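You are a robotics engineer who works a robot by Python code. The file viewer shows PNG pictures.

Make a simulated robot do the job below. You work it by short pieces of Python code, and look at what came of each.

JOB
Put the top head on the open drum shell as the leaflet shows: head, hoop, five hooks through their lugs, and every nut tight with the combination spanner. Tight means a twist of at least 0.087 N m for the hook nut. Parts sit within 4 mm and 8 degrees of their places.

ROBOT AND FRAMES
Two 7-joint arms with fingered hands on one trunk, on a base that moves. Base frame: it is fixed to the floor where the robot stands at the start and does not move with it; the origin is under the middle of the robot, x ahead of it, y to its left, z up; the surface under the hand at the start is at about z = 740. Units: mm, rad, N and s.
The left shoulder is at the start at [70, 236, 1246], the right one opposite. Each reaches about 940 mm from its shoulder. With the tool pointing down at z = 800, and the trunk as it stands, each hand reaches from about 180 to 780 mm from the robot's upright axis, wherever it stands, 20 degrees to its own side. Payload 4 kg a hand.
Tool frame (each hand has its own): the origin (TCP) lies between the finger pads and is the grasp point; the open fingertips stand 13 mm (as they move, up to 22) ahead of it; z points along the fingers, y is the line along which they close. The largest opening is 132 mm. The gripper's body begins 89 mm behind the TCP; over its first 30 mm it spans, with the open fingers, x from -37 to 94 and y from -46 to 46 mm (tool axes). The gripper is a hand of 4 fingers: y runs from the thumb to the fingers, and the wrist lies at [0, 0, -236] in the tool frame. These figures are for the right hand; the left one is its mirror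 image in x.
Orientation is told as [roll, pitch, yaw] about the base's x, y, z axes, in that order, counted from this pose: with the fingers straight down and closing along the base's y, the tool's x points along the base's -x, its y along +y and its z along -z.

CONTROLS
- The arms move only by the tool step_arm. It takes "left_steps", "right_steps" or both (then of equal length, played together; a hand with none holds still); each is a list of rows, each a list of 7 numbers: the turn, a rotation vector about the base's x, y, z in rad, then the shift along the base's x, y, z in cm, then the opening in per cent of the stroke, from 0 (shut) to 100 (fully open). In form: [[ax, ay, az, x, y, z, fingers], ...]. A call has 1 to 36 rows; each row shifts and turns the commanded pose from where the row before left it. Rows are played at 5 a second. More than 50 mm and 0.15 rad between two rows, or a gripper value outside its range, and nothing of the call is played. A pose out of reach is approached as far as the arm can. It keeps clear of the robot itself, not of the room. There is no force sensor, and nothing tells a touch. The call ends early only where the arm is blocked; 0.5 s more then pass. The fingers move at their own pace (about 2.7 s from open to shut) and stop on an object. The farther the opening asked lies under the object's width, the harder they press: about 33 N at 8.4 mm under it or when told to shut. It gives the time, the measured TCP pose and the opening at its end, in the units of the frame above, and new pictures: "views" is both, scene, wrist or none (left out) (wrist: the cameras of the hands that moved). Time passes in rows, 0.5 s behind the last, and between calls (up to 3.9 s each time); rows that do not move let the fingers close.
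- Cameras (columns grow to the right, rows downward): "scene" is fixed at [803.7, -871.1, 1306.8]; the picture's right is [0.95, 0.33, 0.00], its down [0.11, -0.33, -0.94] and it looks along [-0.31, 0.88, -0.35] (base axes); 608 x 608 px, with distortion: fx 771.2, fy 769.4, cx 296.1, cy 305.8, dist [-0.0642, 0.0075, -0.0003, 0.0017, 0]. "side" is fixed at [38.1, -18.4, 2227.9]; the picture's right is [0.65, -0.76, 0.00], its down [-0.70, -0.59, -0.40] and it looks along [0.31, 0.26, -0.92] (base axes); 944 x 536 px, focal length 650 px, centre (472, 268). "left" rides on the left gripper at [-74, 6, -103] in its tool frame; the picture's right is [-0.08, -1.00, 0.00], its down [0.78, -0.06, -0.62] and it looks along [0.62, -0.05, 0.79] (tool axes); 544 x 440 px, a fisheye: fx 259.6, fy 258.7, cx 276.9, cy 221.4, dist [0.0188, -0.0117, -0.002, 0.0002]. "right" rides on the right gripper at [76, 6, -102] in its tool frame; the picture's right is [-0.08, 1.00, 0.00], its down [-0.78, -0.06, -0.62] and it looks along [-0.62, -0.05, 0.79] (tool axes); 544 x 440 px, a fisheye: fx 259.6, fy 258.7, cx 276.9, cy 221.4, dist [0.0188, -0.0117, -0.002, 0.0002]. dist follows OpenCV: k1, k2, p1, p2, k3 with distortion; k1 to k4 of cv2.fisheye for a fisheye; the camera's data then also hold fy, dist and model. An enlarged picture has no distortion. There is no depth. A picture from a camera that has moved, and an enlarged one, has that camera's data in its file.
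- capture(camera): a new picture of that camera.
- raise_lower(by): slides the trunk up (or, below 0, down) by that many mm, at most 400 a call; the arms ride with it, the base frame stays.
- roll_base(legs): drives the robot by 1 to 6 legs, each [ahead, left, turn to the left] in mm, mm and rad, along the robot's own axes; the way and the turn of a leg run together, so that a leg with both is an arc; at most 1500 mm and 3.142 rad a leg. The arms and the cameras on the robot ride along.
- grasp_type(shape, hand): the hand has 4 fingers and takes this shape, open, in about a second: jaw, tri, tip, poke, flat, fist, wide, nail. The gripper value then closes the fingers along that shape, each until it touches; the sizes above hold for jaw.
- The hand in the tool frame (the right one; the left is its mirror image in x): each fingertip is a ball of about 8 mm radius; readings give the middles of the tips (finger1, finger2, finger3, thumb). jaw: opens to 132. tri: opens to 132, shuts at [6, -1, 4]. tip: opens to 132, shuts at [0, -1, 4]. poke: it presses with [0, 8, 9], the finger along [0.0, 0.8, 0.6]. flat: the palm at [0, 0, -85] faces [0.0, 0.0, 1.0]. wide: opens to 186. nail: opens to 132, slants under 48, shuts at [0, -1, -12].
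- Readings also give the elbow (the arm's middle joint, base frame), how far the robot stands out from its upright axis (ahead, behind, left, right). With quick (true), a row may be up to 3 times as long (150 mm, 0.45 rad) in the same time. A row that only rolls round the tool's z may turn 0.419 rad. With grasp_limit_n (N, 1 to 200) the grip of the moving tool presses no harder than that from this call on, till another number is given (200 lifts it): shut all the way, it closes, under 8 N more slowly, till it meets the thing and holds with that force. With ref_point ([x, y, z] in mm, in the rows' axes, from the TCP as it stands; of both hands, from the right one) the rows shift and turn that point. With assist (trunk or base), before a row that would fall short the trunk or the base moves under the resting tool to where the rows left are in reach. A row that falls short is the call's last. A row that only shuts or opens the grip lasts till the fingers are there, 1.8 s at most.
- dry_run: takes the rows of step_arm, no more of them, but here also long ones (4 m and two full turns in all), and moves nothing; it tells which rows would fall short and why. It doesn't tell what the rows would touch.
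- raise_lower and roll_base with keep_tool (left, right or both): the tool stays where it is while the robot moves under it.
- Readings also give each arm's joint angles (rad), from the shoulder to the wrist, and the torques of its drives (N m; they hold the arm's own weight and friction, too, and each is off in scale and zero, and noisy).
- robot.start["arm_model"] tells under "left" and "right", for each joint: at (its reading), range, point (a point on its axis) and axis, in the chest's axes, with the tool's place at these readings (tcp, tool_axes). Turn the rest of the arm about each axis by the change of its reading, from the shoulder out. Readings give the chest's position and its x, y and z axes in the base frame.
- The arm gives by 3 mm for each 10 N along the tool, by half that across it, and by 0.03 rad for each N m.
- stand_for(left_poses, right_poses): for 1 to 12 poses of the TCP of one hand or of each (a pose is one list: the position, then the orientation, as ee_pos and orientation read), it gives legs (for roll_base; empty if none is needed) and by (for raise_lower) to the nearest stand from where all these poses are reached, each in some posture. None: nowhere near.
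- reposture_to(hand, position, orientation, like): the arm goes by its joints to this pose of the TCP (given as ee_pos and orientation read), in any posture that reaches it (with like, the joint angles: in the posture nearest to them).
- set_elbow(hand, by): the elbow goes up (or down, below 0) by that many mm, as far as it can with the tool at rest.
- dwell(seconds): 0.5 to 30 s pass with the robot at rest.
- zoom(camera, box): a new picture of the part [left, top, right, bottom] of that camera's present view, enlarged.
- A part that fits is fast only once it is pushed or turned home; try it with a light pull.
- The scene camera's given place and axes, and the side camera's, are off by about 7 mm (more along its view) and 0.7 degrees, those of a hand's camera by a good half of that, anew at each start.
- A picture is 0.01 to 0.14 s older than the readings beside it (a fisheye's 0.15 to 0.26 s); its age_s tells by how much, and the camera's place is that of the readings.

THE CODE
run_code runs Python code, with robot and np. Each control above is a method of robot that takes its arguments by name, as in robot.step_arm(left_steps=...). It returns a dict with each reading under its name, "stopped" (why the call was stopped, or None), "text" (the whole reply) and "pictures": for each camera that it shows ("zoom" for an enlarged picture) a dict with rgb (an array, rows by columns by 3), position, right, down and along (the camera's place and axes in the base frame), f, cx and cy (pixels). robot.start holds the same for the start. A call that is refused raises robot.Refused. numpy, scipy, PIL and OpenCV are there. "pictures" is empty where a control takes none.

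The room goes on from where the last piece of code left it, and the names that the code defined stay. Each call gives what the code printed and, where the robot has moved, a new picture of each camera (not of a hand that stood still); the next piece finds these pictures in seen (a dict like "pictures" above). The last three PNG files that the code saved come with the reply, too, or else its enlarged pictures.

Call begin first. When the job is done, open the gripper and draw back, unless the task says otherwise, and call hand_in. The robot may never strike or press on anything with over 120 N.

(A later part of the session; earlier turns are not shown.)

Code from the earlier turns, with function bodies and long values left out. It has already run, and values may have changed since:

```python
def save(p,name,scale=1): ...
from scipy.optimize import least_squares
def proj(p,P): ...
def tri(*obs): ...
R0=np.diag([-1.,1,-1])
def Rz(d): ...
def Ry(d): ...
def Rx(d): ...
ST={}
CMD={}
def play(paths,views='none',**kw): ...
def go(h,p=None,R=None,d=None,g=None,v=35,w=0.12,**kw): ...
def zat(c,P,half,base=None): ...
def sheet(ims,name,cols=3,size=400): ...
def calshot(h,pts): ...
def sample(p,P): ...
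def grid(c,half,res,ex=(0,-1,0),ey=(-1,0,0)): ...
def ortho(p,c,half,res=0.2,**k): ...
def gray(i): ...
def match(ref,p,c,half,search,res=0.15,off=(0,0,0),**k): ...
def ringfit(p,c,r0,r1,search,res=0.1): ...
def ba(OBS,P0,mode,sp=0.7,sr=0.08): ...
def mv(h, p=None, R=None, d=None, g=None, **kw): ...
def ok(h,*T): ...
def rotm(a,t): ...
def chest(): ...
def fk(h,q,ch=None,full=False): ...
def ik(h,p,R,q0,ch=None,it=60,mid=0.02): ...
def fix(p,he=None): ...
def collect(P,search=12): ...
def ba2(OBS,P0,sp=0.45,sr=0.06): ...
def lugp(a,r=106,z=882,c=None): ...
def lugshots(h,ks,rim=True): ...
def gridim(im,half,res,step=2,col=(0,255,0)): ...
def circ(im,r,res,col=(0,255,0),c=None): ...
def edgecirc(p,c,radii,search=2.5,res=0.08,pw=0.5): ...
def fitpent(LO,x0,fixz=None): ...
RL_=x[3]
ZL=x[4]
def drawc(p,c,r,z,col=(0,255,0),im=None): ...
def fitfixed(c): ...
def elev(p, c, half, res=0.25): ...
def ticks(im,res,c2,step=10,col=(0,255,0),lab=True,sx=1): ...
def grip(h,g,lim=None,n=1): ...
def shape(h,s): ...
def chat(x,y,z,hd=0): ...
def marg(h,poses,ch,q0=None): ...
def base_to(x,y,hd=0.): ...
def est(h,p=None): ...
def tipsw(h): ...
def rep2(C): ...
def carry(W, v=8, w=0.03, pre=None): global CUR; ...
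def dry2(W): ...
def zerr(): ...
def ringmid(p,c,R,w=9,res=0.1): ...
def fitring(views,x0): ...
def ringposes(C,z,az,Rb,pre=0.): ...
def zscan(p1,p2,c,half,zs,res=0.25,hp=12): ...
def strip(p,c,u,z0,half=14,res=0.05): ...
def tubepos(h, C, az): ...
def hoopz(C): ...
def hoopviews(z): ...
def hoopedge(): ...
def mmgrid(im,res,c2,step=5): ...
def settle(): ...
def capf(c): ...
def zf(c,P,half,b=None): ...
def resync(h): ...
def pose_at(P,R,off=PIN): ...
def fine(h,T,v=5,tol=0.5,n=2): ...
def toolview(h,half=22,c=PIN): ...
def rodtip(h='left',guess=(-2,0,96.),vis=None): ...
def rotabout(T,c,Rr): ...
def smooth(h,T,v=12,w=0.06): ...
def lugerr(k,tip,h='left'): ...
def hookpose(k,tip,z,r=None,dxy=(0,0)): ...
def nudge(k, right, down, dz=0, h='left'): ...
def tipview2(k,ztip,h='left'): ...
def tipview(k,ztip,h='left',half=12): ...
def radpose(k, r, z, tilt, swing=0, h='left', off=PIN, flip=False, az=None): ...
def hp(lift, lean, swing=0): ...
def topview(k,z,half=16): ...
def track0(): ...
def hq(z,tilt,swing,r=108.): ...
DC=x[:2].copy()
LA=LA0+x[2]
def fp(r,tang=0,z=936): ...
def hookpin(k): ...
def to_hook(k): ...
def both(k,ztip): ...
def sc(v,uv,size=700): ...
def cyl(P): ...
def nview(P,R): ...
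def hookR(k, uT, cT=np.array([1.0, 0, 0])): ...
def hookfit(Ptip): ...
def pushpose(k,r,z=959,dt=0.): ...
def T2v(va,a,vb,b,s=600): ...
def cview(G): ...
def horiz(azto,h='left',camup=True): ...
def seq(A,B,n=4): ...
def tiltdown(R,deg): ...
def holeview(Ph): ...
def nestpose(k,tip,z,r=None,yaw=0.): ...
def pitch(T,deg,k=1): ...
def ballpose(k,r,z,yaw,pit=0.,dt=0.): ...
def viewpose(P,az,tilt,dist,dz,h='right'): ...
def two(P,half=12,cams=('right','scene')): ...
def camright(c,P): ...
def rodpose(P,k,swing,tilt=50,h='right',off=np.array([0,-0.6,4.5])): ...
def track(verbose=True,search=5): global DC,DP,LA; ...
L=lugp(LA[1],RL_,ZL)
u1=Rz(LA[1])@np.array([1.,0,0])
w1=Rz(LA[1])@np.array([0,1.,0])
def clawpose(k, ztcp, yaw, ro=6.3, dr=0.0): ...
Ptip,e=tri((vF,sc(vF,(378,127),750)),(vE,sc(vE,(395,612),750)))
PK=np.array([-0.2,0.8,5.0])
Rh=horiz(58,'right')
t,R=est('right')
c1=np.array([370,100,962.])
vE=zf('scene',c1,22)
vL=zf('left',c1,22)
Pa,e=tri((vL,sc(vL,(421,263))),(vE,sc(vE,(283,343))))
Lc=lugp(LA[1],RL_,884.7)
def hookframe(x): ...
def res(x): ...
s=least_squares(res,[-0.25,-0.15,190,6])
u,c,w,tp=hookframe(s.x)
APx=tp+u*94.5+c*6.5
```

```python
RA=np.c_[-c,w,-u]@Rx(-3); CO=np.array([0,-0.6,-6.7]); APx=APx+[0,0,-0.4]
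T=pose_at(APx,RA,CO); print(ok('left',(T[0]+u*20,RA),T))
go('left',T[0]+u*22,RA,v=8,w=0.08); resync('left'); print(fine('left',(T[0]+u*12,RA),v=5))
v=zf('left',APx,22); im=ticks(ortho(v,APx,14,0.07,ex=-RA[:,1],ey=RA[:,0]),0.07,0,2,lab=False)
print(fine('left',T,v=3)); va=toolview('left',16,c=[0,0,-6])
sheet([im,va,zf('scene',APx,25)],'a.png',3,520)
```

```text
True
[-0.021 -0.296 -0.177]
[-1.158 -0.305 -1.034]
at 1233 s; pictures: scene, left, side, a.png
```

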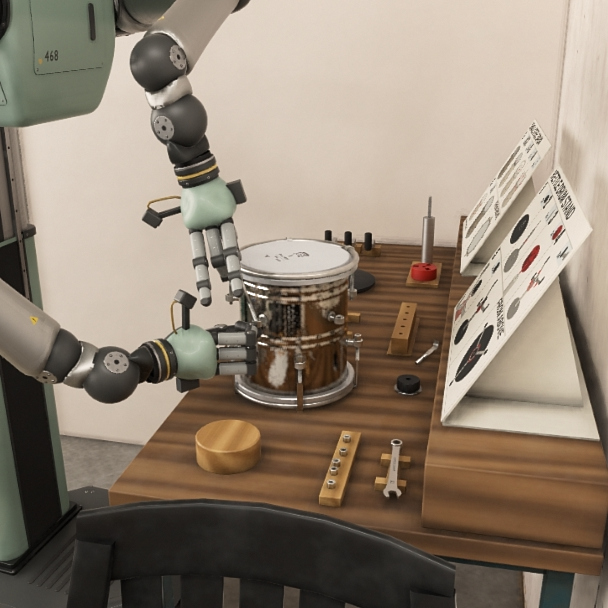

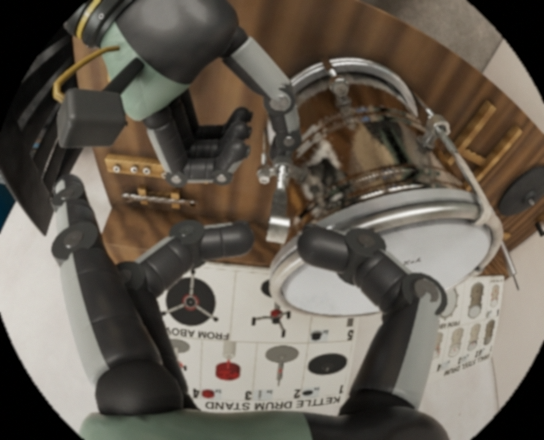

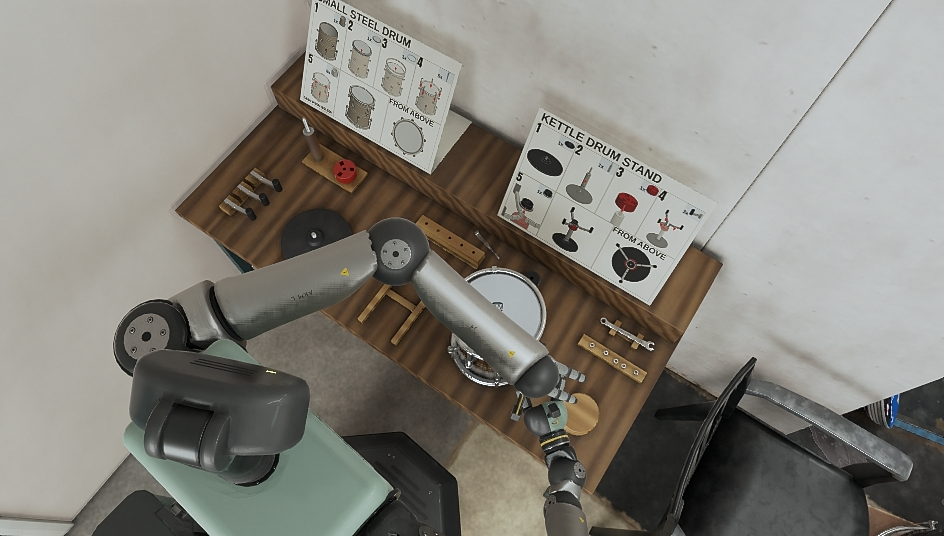

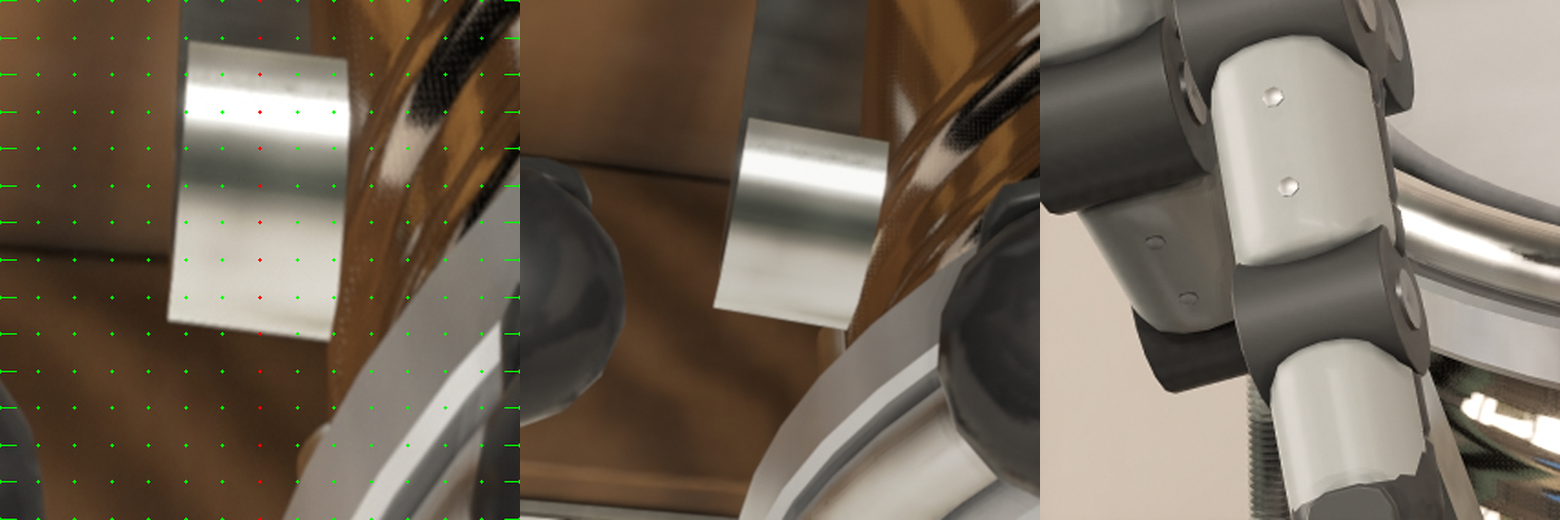

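```python
t,R=CMD['right']; Rp=R@Ry(13); print(Rp[:,2]); 
if Rp[2,2]<0: Rp=R@Ry(-13)
Tp=pose_at(t+R@PK,Rp,PK); print(Rp[:,2],ok('right',Tp))
grip('left',0,lim=4,n=3); print(ST['left_grip_width']); vb=toolview('left',16,c=[0,0,-6])
smooth('right',Tp,w=0.04)
def cp(k,caz,ztcp,dr=0.,roll=-3):
    R=Rz(caz)@R0@Rx(roll); return pose_at(lugp(LA[k],RL_+dr,ztcp),R,np.array([6.3,-0.6,0]))
T1=cp(1,194,968.5,dr=2); print(ok('left',T1,cp(1,140,969),cp(1,78.5,969)))
smooth('left',T1,v=3,w=0.04); print(ST['left_grip_width'])
sheet([vb,toolview('left',16,c=[0,0,-6]),zf('scene',L+[0,0,40],65)],'a.png',3,520)
```

```text
[0.516 0.826 0.225]
[0.516 0.826 0.225] True
2.2
True
1.4
at 1242 s; pictures: scene, right, left, side, a.png
```

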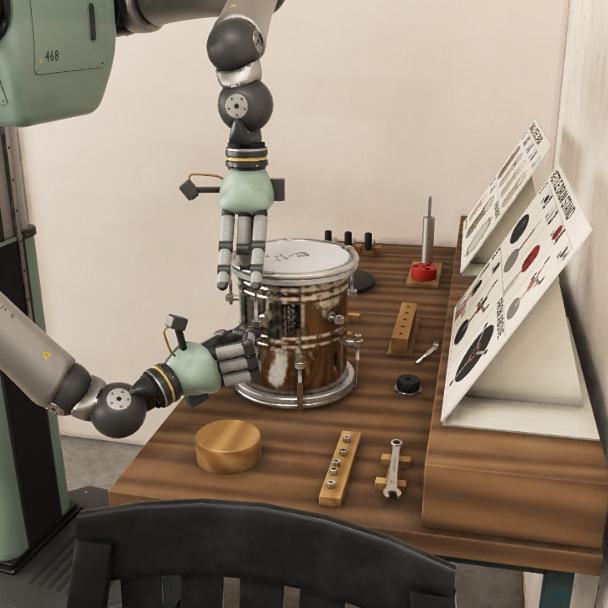

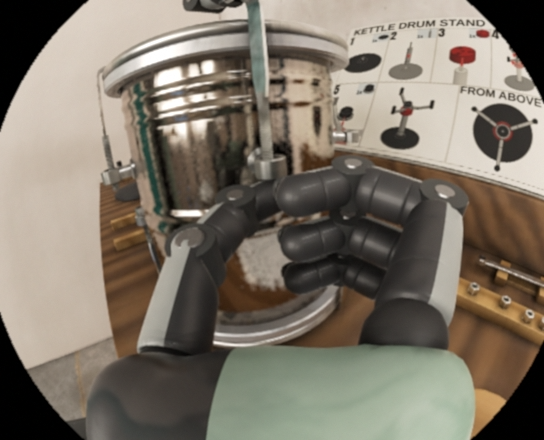

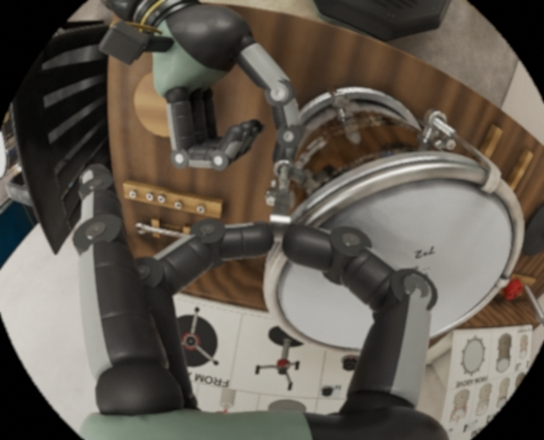

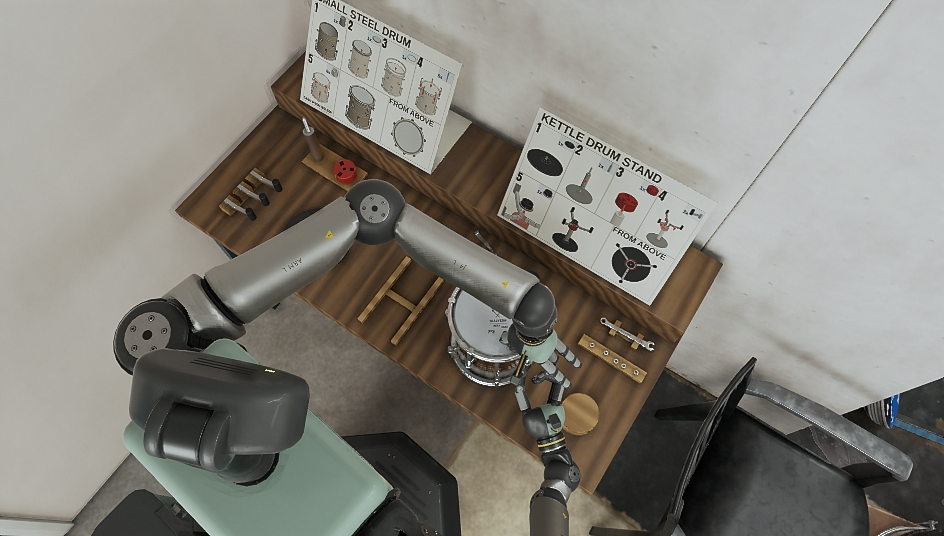

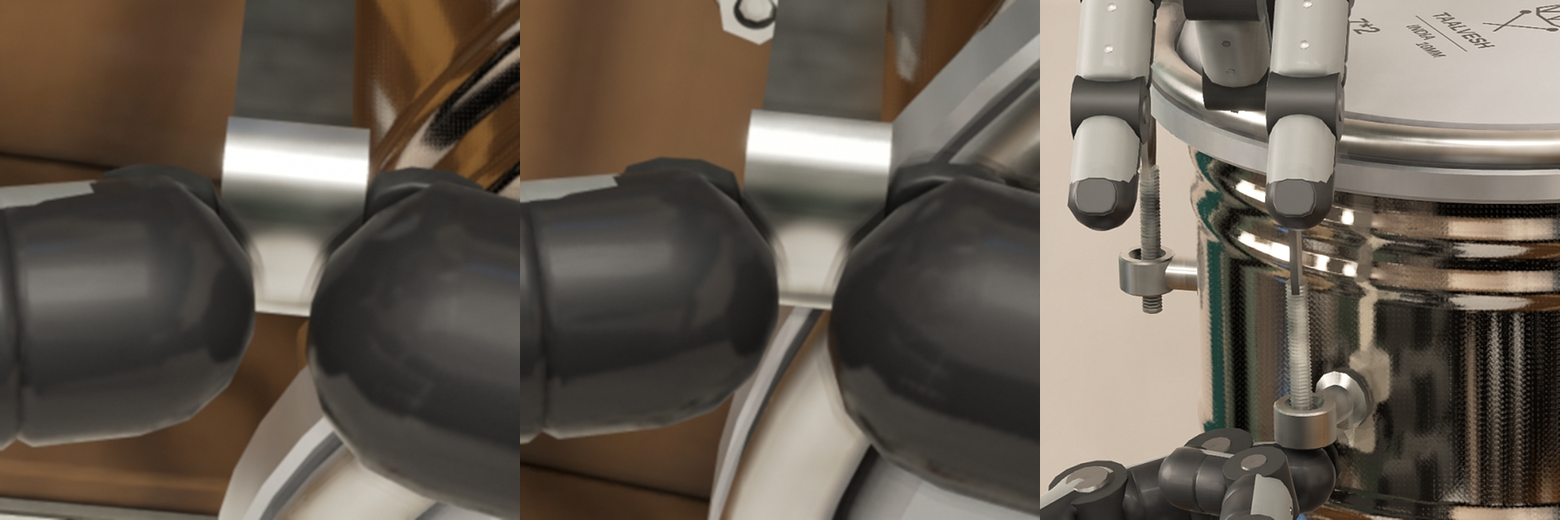

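```python
A=np.linspace(194,LA[1]-180,32)[1:]
play({'left':[cp(1,a,969,dr=np.interp(a,[78,95,125,185,194],[0,1,3.5,3.5,2])) for a in A]}); print(ST['left_grip_width'])
sheet([toolview('left',20,c=[0,0,-4]),zf('scene',lugp(LA[1],102,966),25)],'a.png',2,600)
```

```text
0.8
at 1249 s; pictures: scene, left, side, a.png
```

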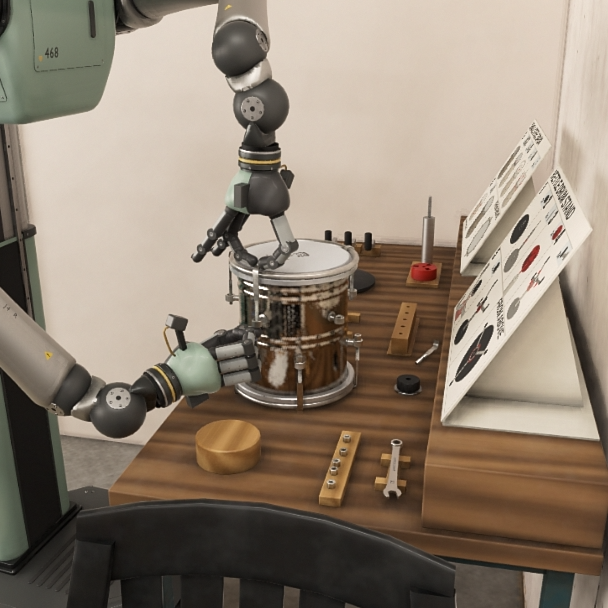

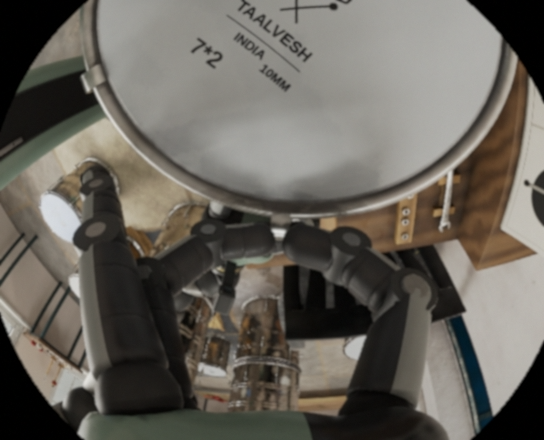

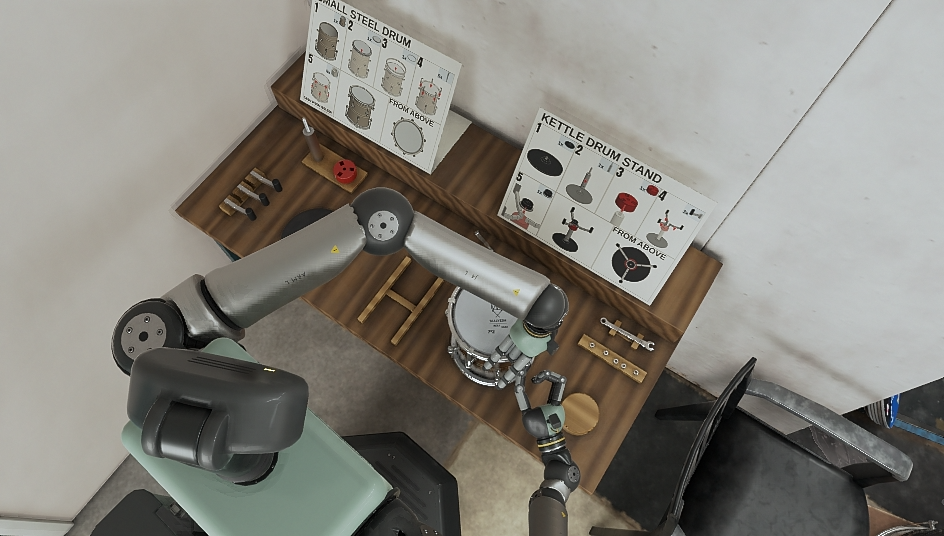

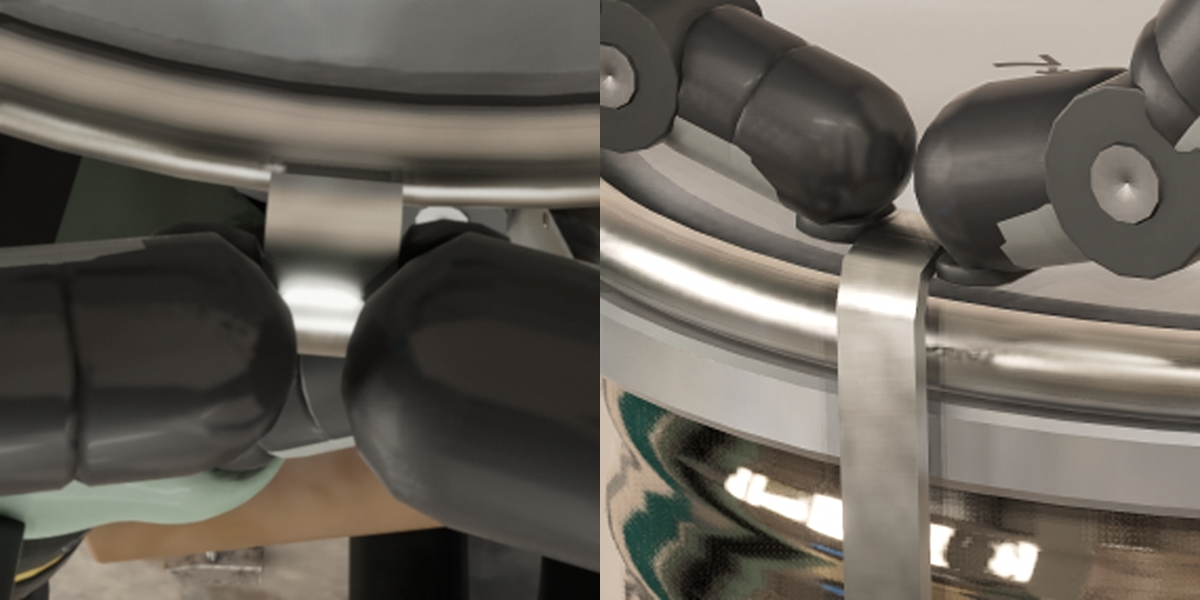

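```python
go('left',d=-u1*2.4,v=1); grip('left',12,n=2); go('left',d=[0,0,45],v=8)
c1=lugp(LA[1],102,963); va=zf('scene',c1,22); vb=zf('left',c1,18)
sheet([va,vb],'a.png',2,600)
```

```text
at 1254 s; pictures: scene, left, side, a.png
```

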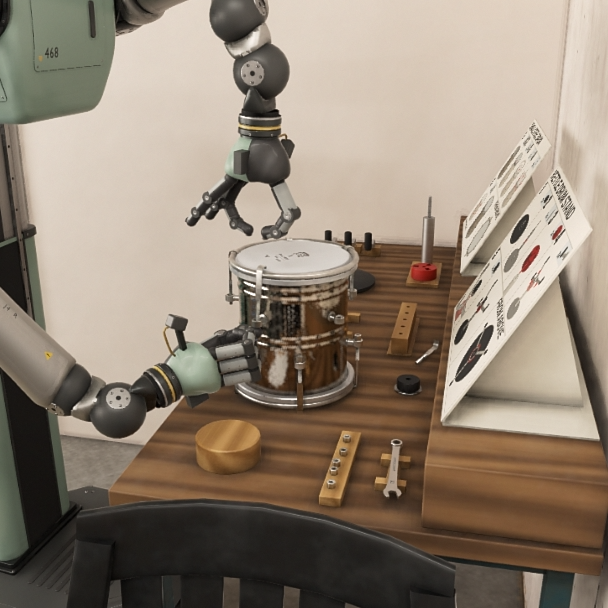

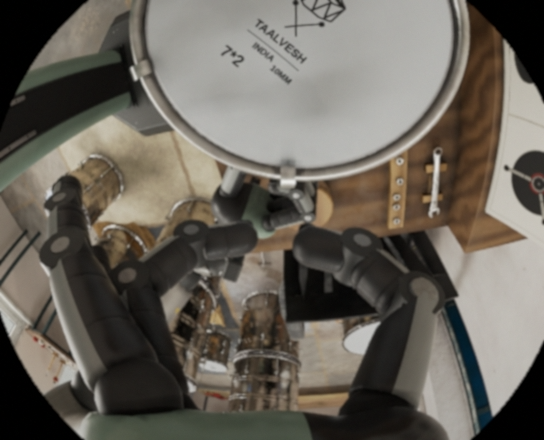

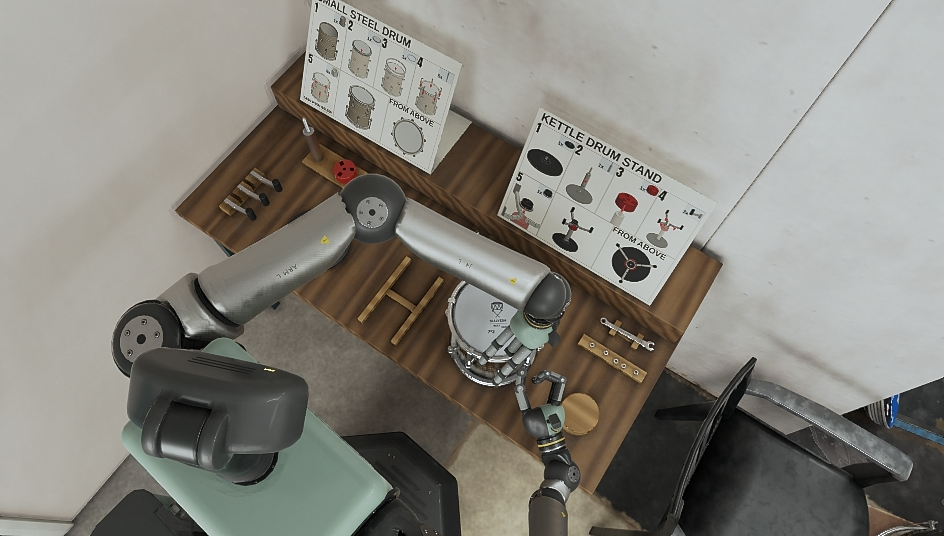

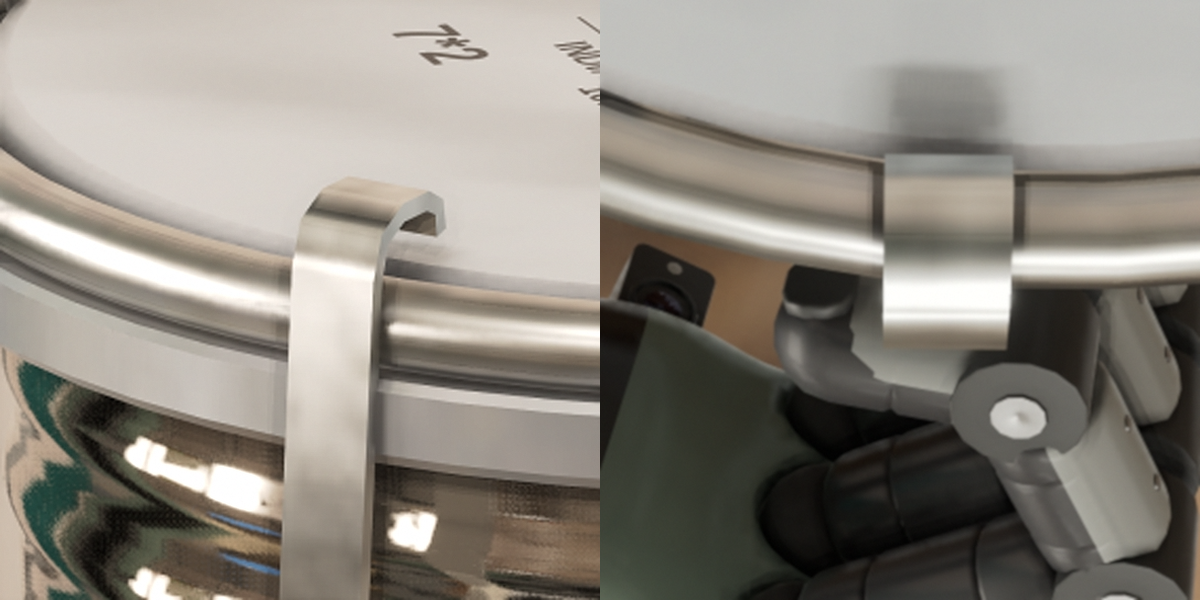

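```python
go('right',d=[0,0,-14],v=1.2); 
T=CMD['right']; back=T[1][:,2].copy(); back[2]=0; back/=np.linalg.norm(back)
go('right',d=-back*50+[0,0,15],v=12)
va=zf('scene',c1,22); vb=zf('left',c1,18)
track()
sheet([va,ticks(ortho(vb,lugp(LA[1],102,966),14,0.05,ex=-w1,ey=-u1),0.05,0,2,lab=False),zf('scene',L+[0,0,-5],20)],'a.png',3,560)
```

```text
track failed [0.79, 0.49, 0.39]
at 1259 s; pictures: scene, right, side, a.png
```

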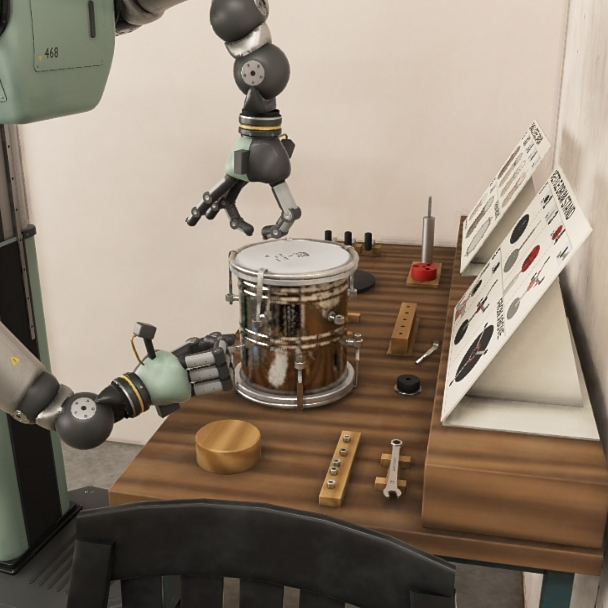

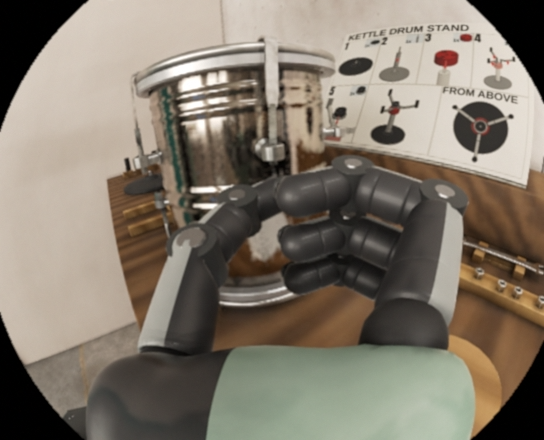

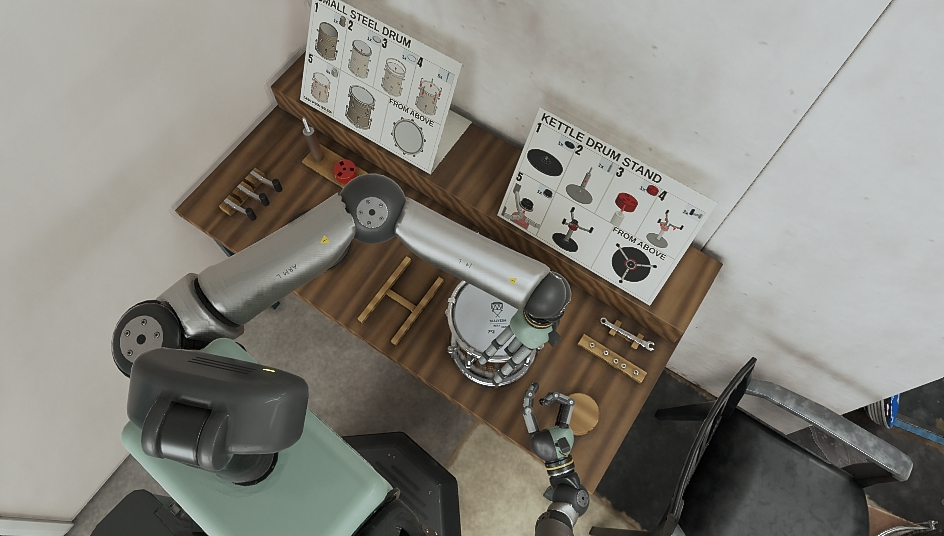

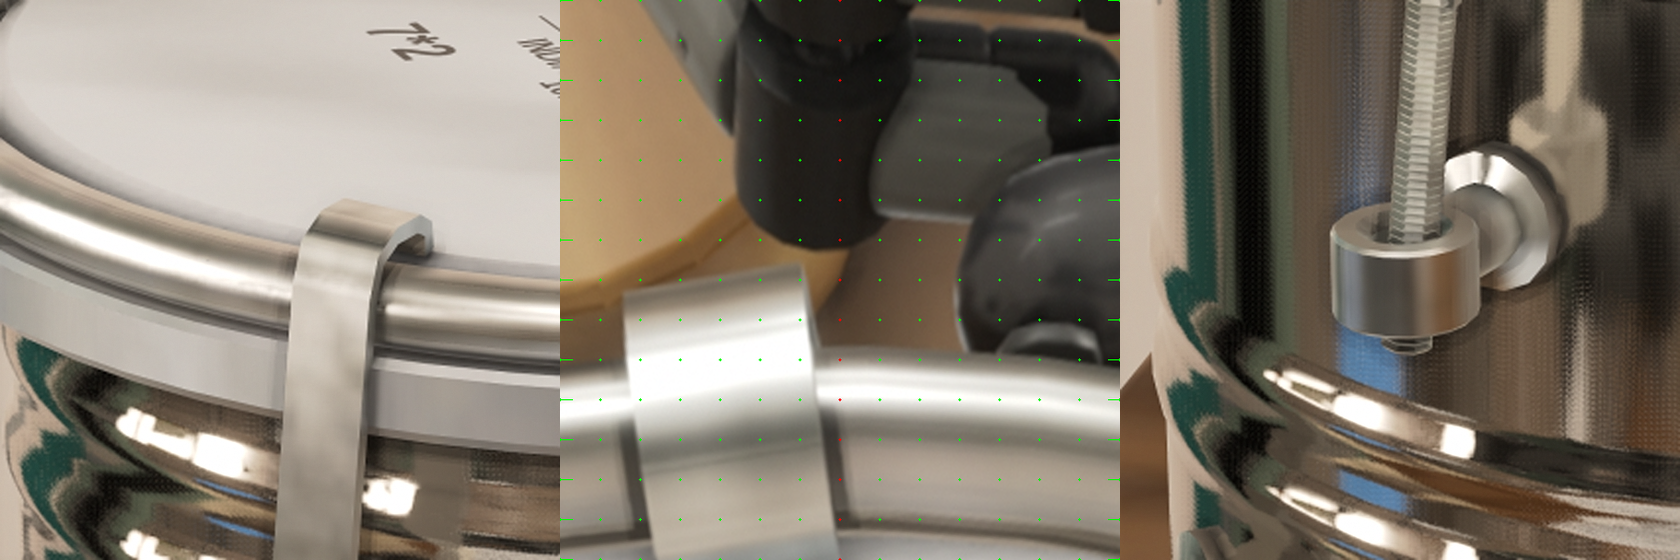

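```python
go('right',d=-back*40+[0,0,120],v=25); go('left',d=[0,0,60],v=25); go('left',[430,480,1100],Rz(60)@R0,v=40)
track()
v=zf('side',[*DC,960],112)
im=ortho(v,[*DC,961],112,0.2); im=circ(im,[102.6,94.0],0.2,(255,0,0))
save(im,'b.png')
sheet([topview(k,966) for k in (0,1,3,4)],'a.png',4,450)
```

```text
drum [416.243 228.982   0.481] change [-0.057  0.054  0.03 ] res 0.02 [0.77, 0.87, 0.92]
at 1264 s; pictures: scene, right, left, side, b.png, a.png
```

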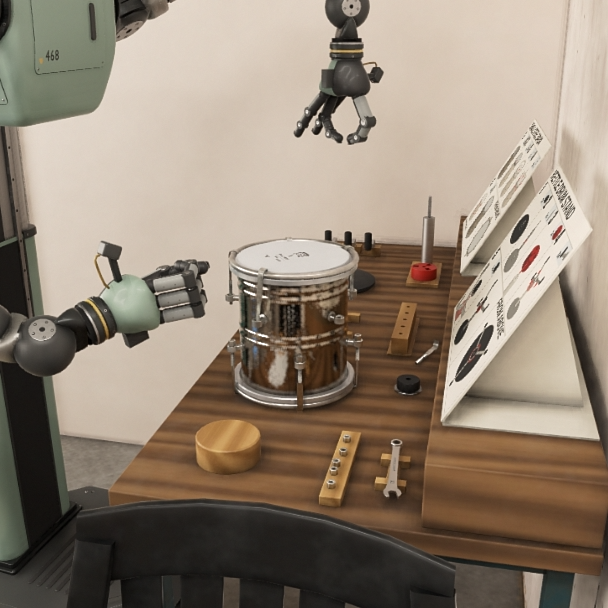

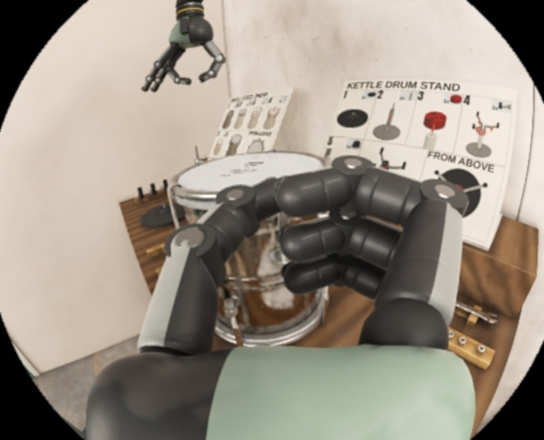

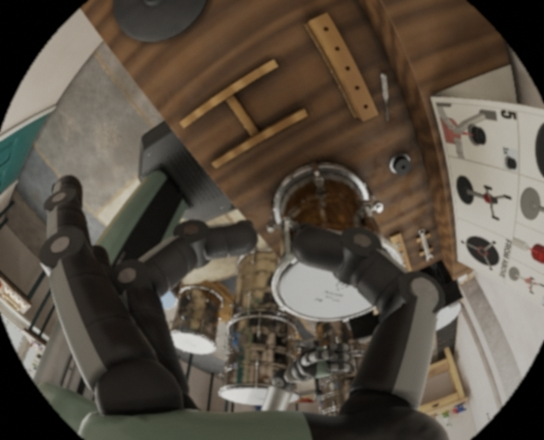

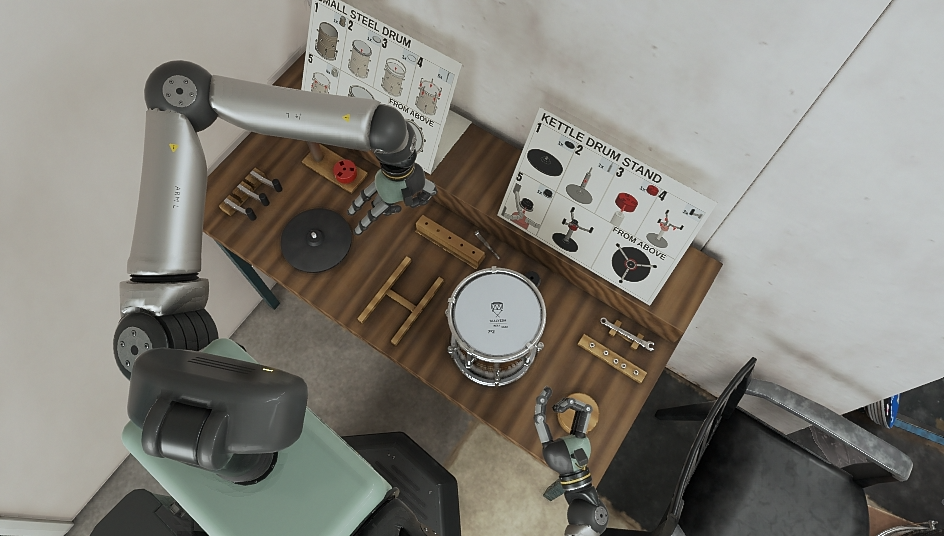

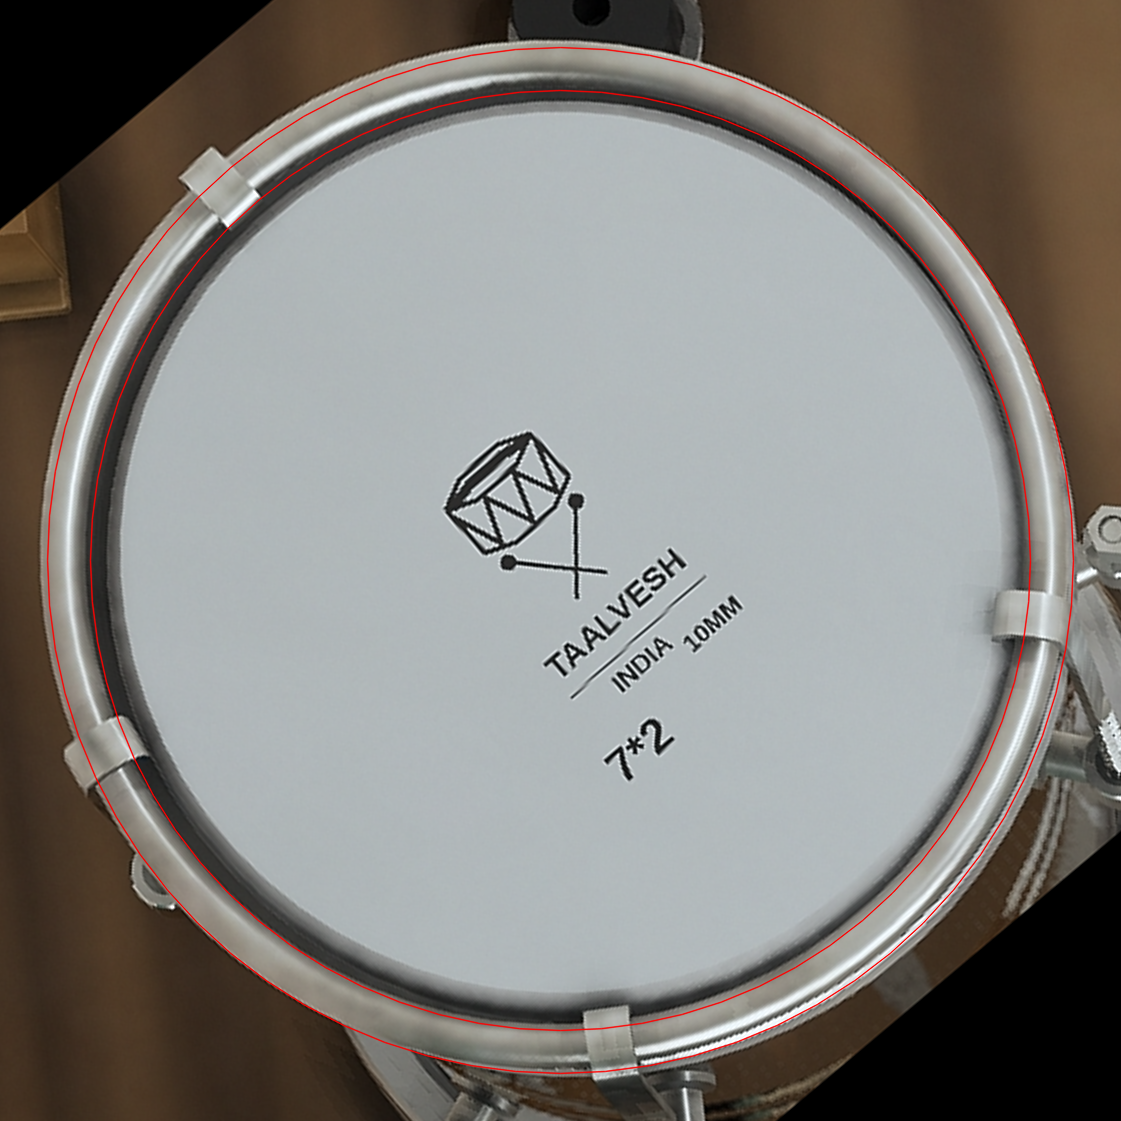

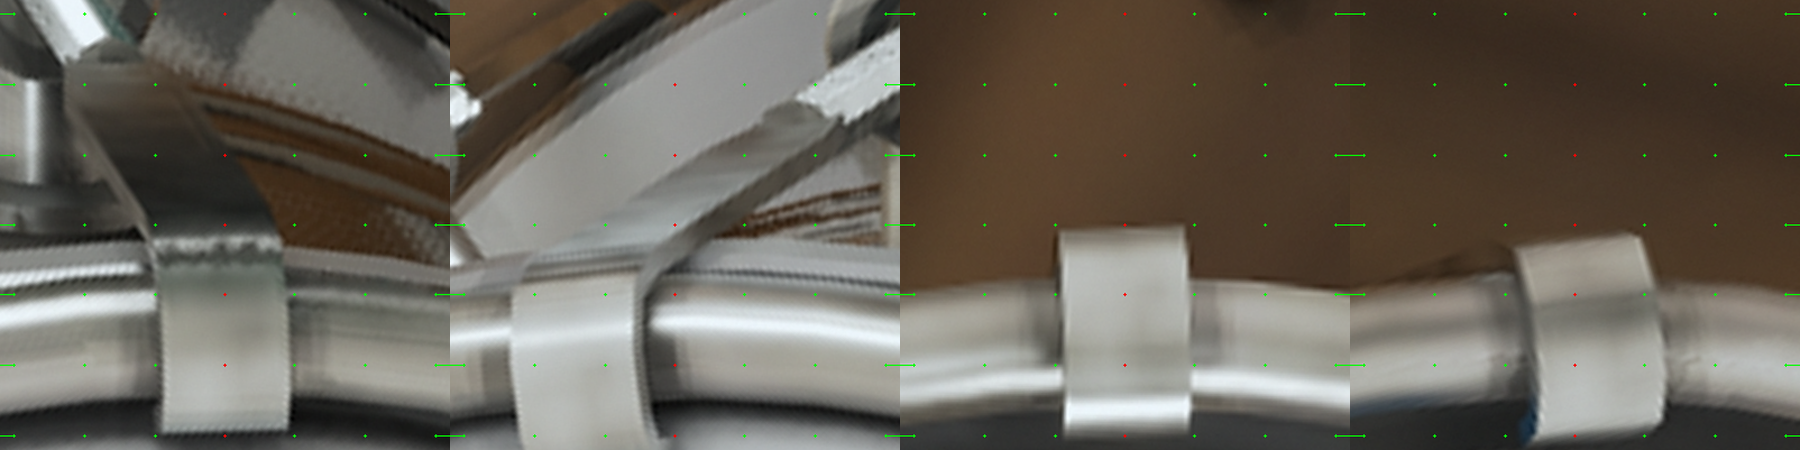

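```python
L=lugp(LA[1],RL_,ZL); u1=Rz(LA[1])@np.array([1.,0,0]); w1=Rz(LA[1])@np.array([0,1.,0])
APx=lugp(LA[1],96.0,968.3)+6.4*w1; RA=Rz(LA[1]+4)@R0@Rx(-2.5)
go('left',[400,250,1080],Rz(165)@R0,v=40,w=0.14); go('left',APx+[0,0,50],RA,v=40,w=0.14); resync('left')
print(fine('left',(APx+[0,0,10],RA),v=8))
v=zf('left',APx,22); im=ticks(ortho(v,APx,14,0.07,ex=-RA[:,1],ey=RA[:,0]),0.07,0,2,lab=False)
sheet([im]+two(APx+[0,0,4],20,('scene',))+[zf('right',APx,25)],'a.png',3,560)
```

```text
[ 0.356 -0.981 -0.165]
at 1275 s; pictures: scene, left, side, a.png
```

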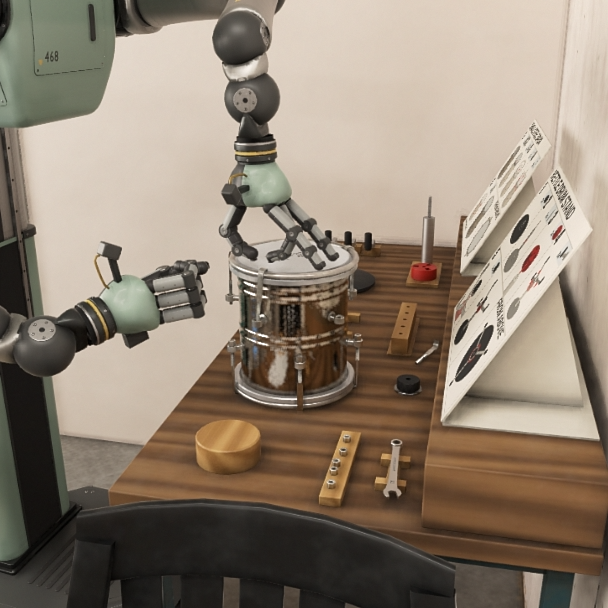

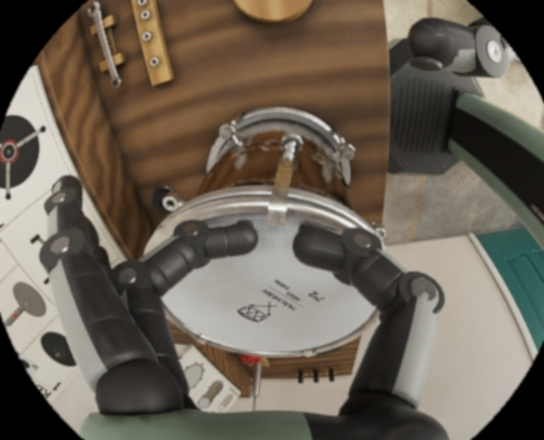

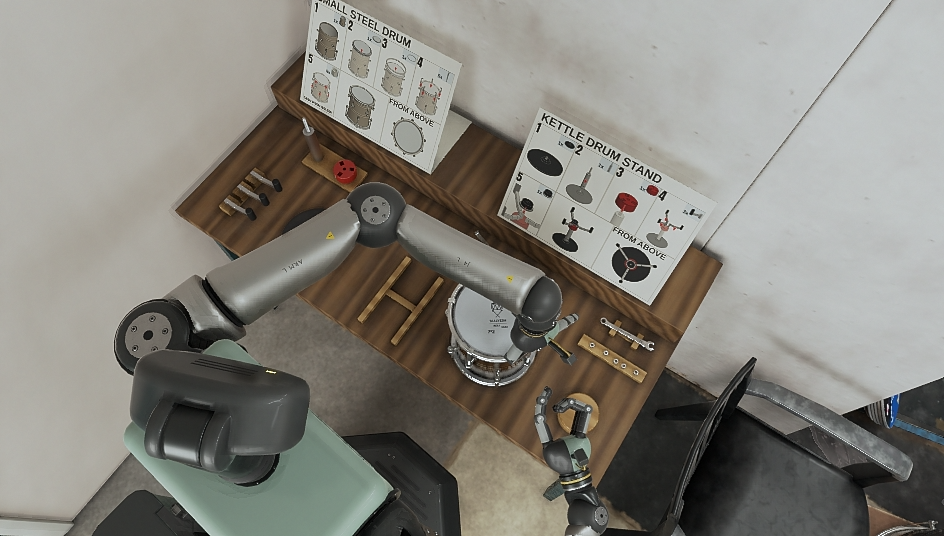

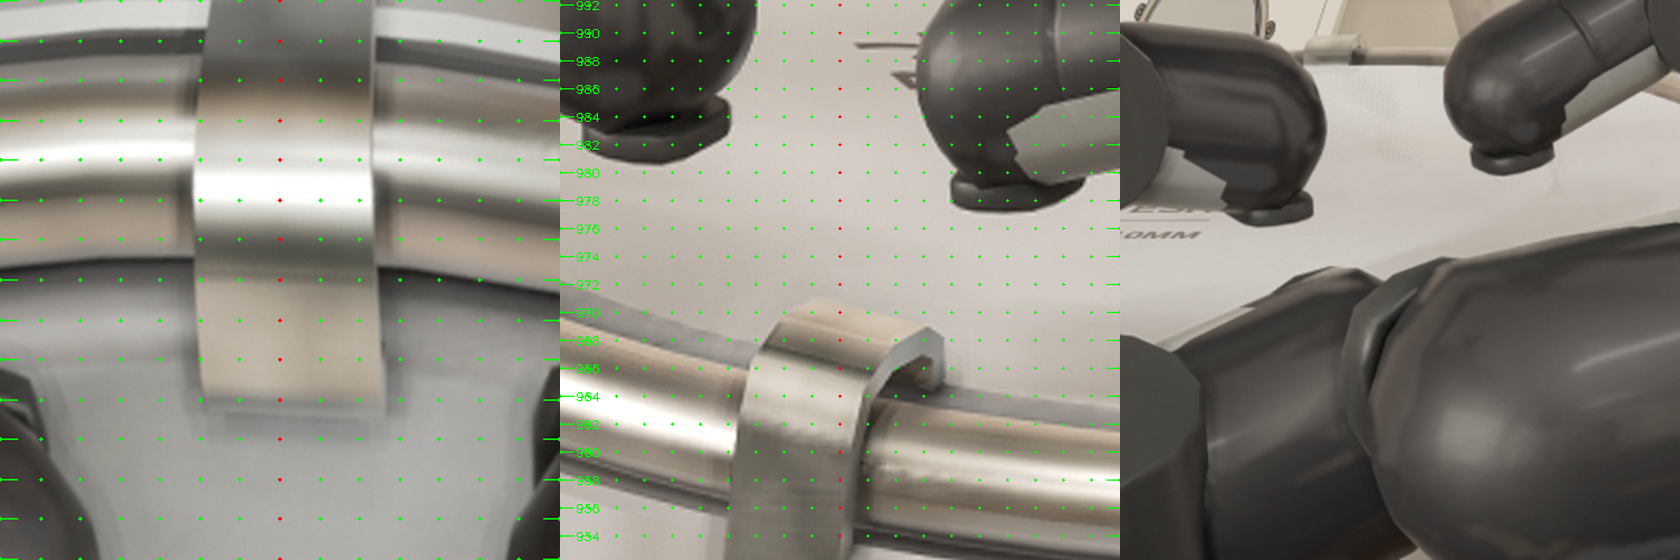

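```python
go('left',d=[0,0,-12],v=4); print(fine('left',(np.array([APx[0],APx[1],963.4]),RA),v=1.5,tol=0.6,n=1))
grip('left',0,lim=3,n=3); print(ST['left_grip_width']); va=toolview('left',16,c=[0,0,-6])
R1=Rz(LA[1])@R0@Rx(-2.5)
smooth('left',pose_at(lugp(LA[1],99.4,964.2),R1,np.array([0,-0.6,0])),v=1.2); print(ST['left_grip_width']); vb=toolview('left',16,c=[0,0,-6])
grip('left',12,n=2); go('left',d=[0,0,50],v=8)
c1=lugp(LA[1],102,963); vc=zf('scene',c1,22); vd=zf('left',c1,18)
sheet([va,vb,vc,ticks(ortho(vd,lugp(LA[1],102,966),14,0.05,ex=-w1,ey=-u1),0.05,0,2,lab=False),zf('scene',L+[0,0,-5],20)],'a.png',3,520)
```

```text
[-0.902  0.54   0.781]
0.0
0.0
at 1287 s; pictures: scene, left, side, a.png
```

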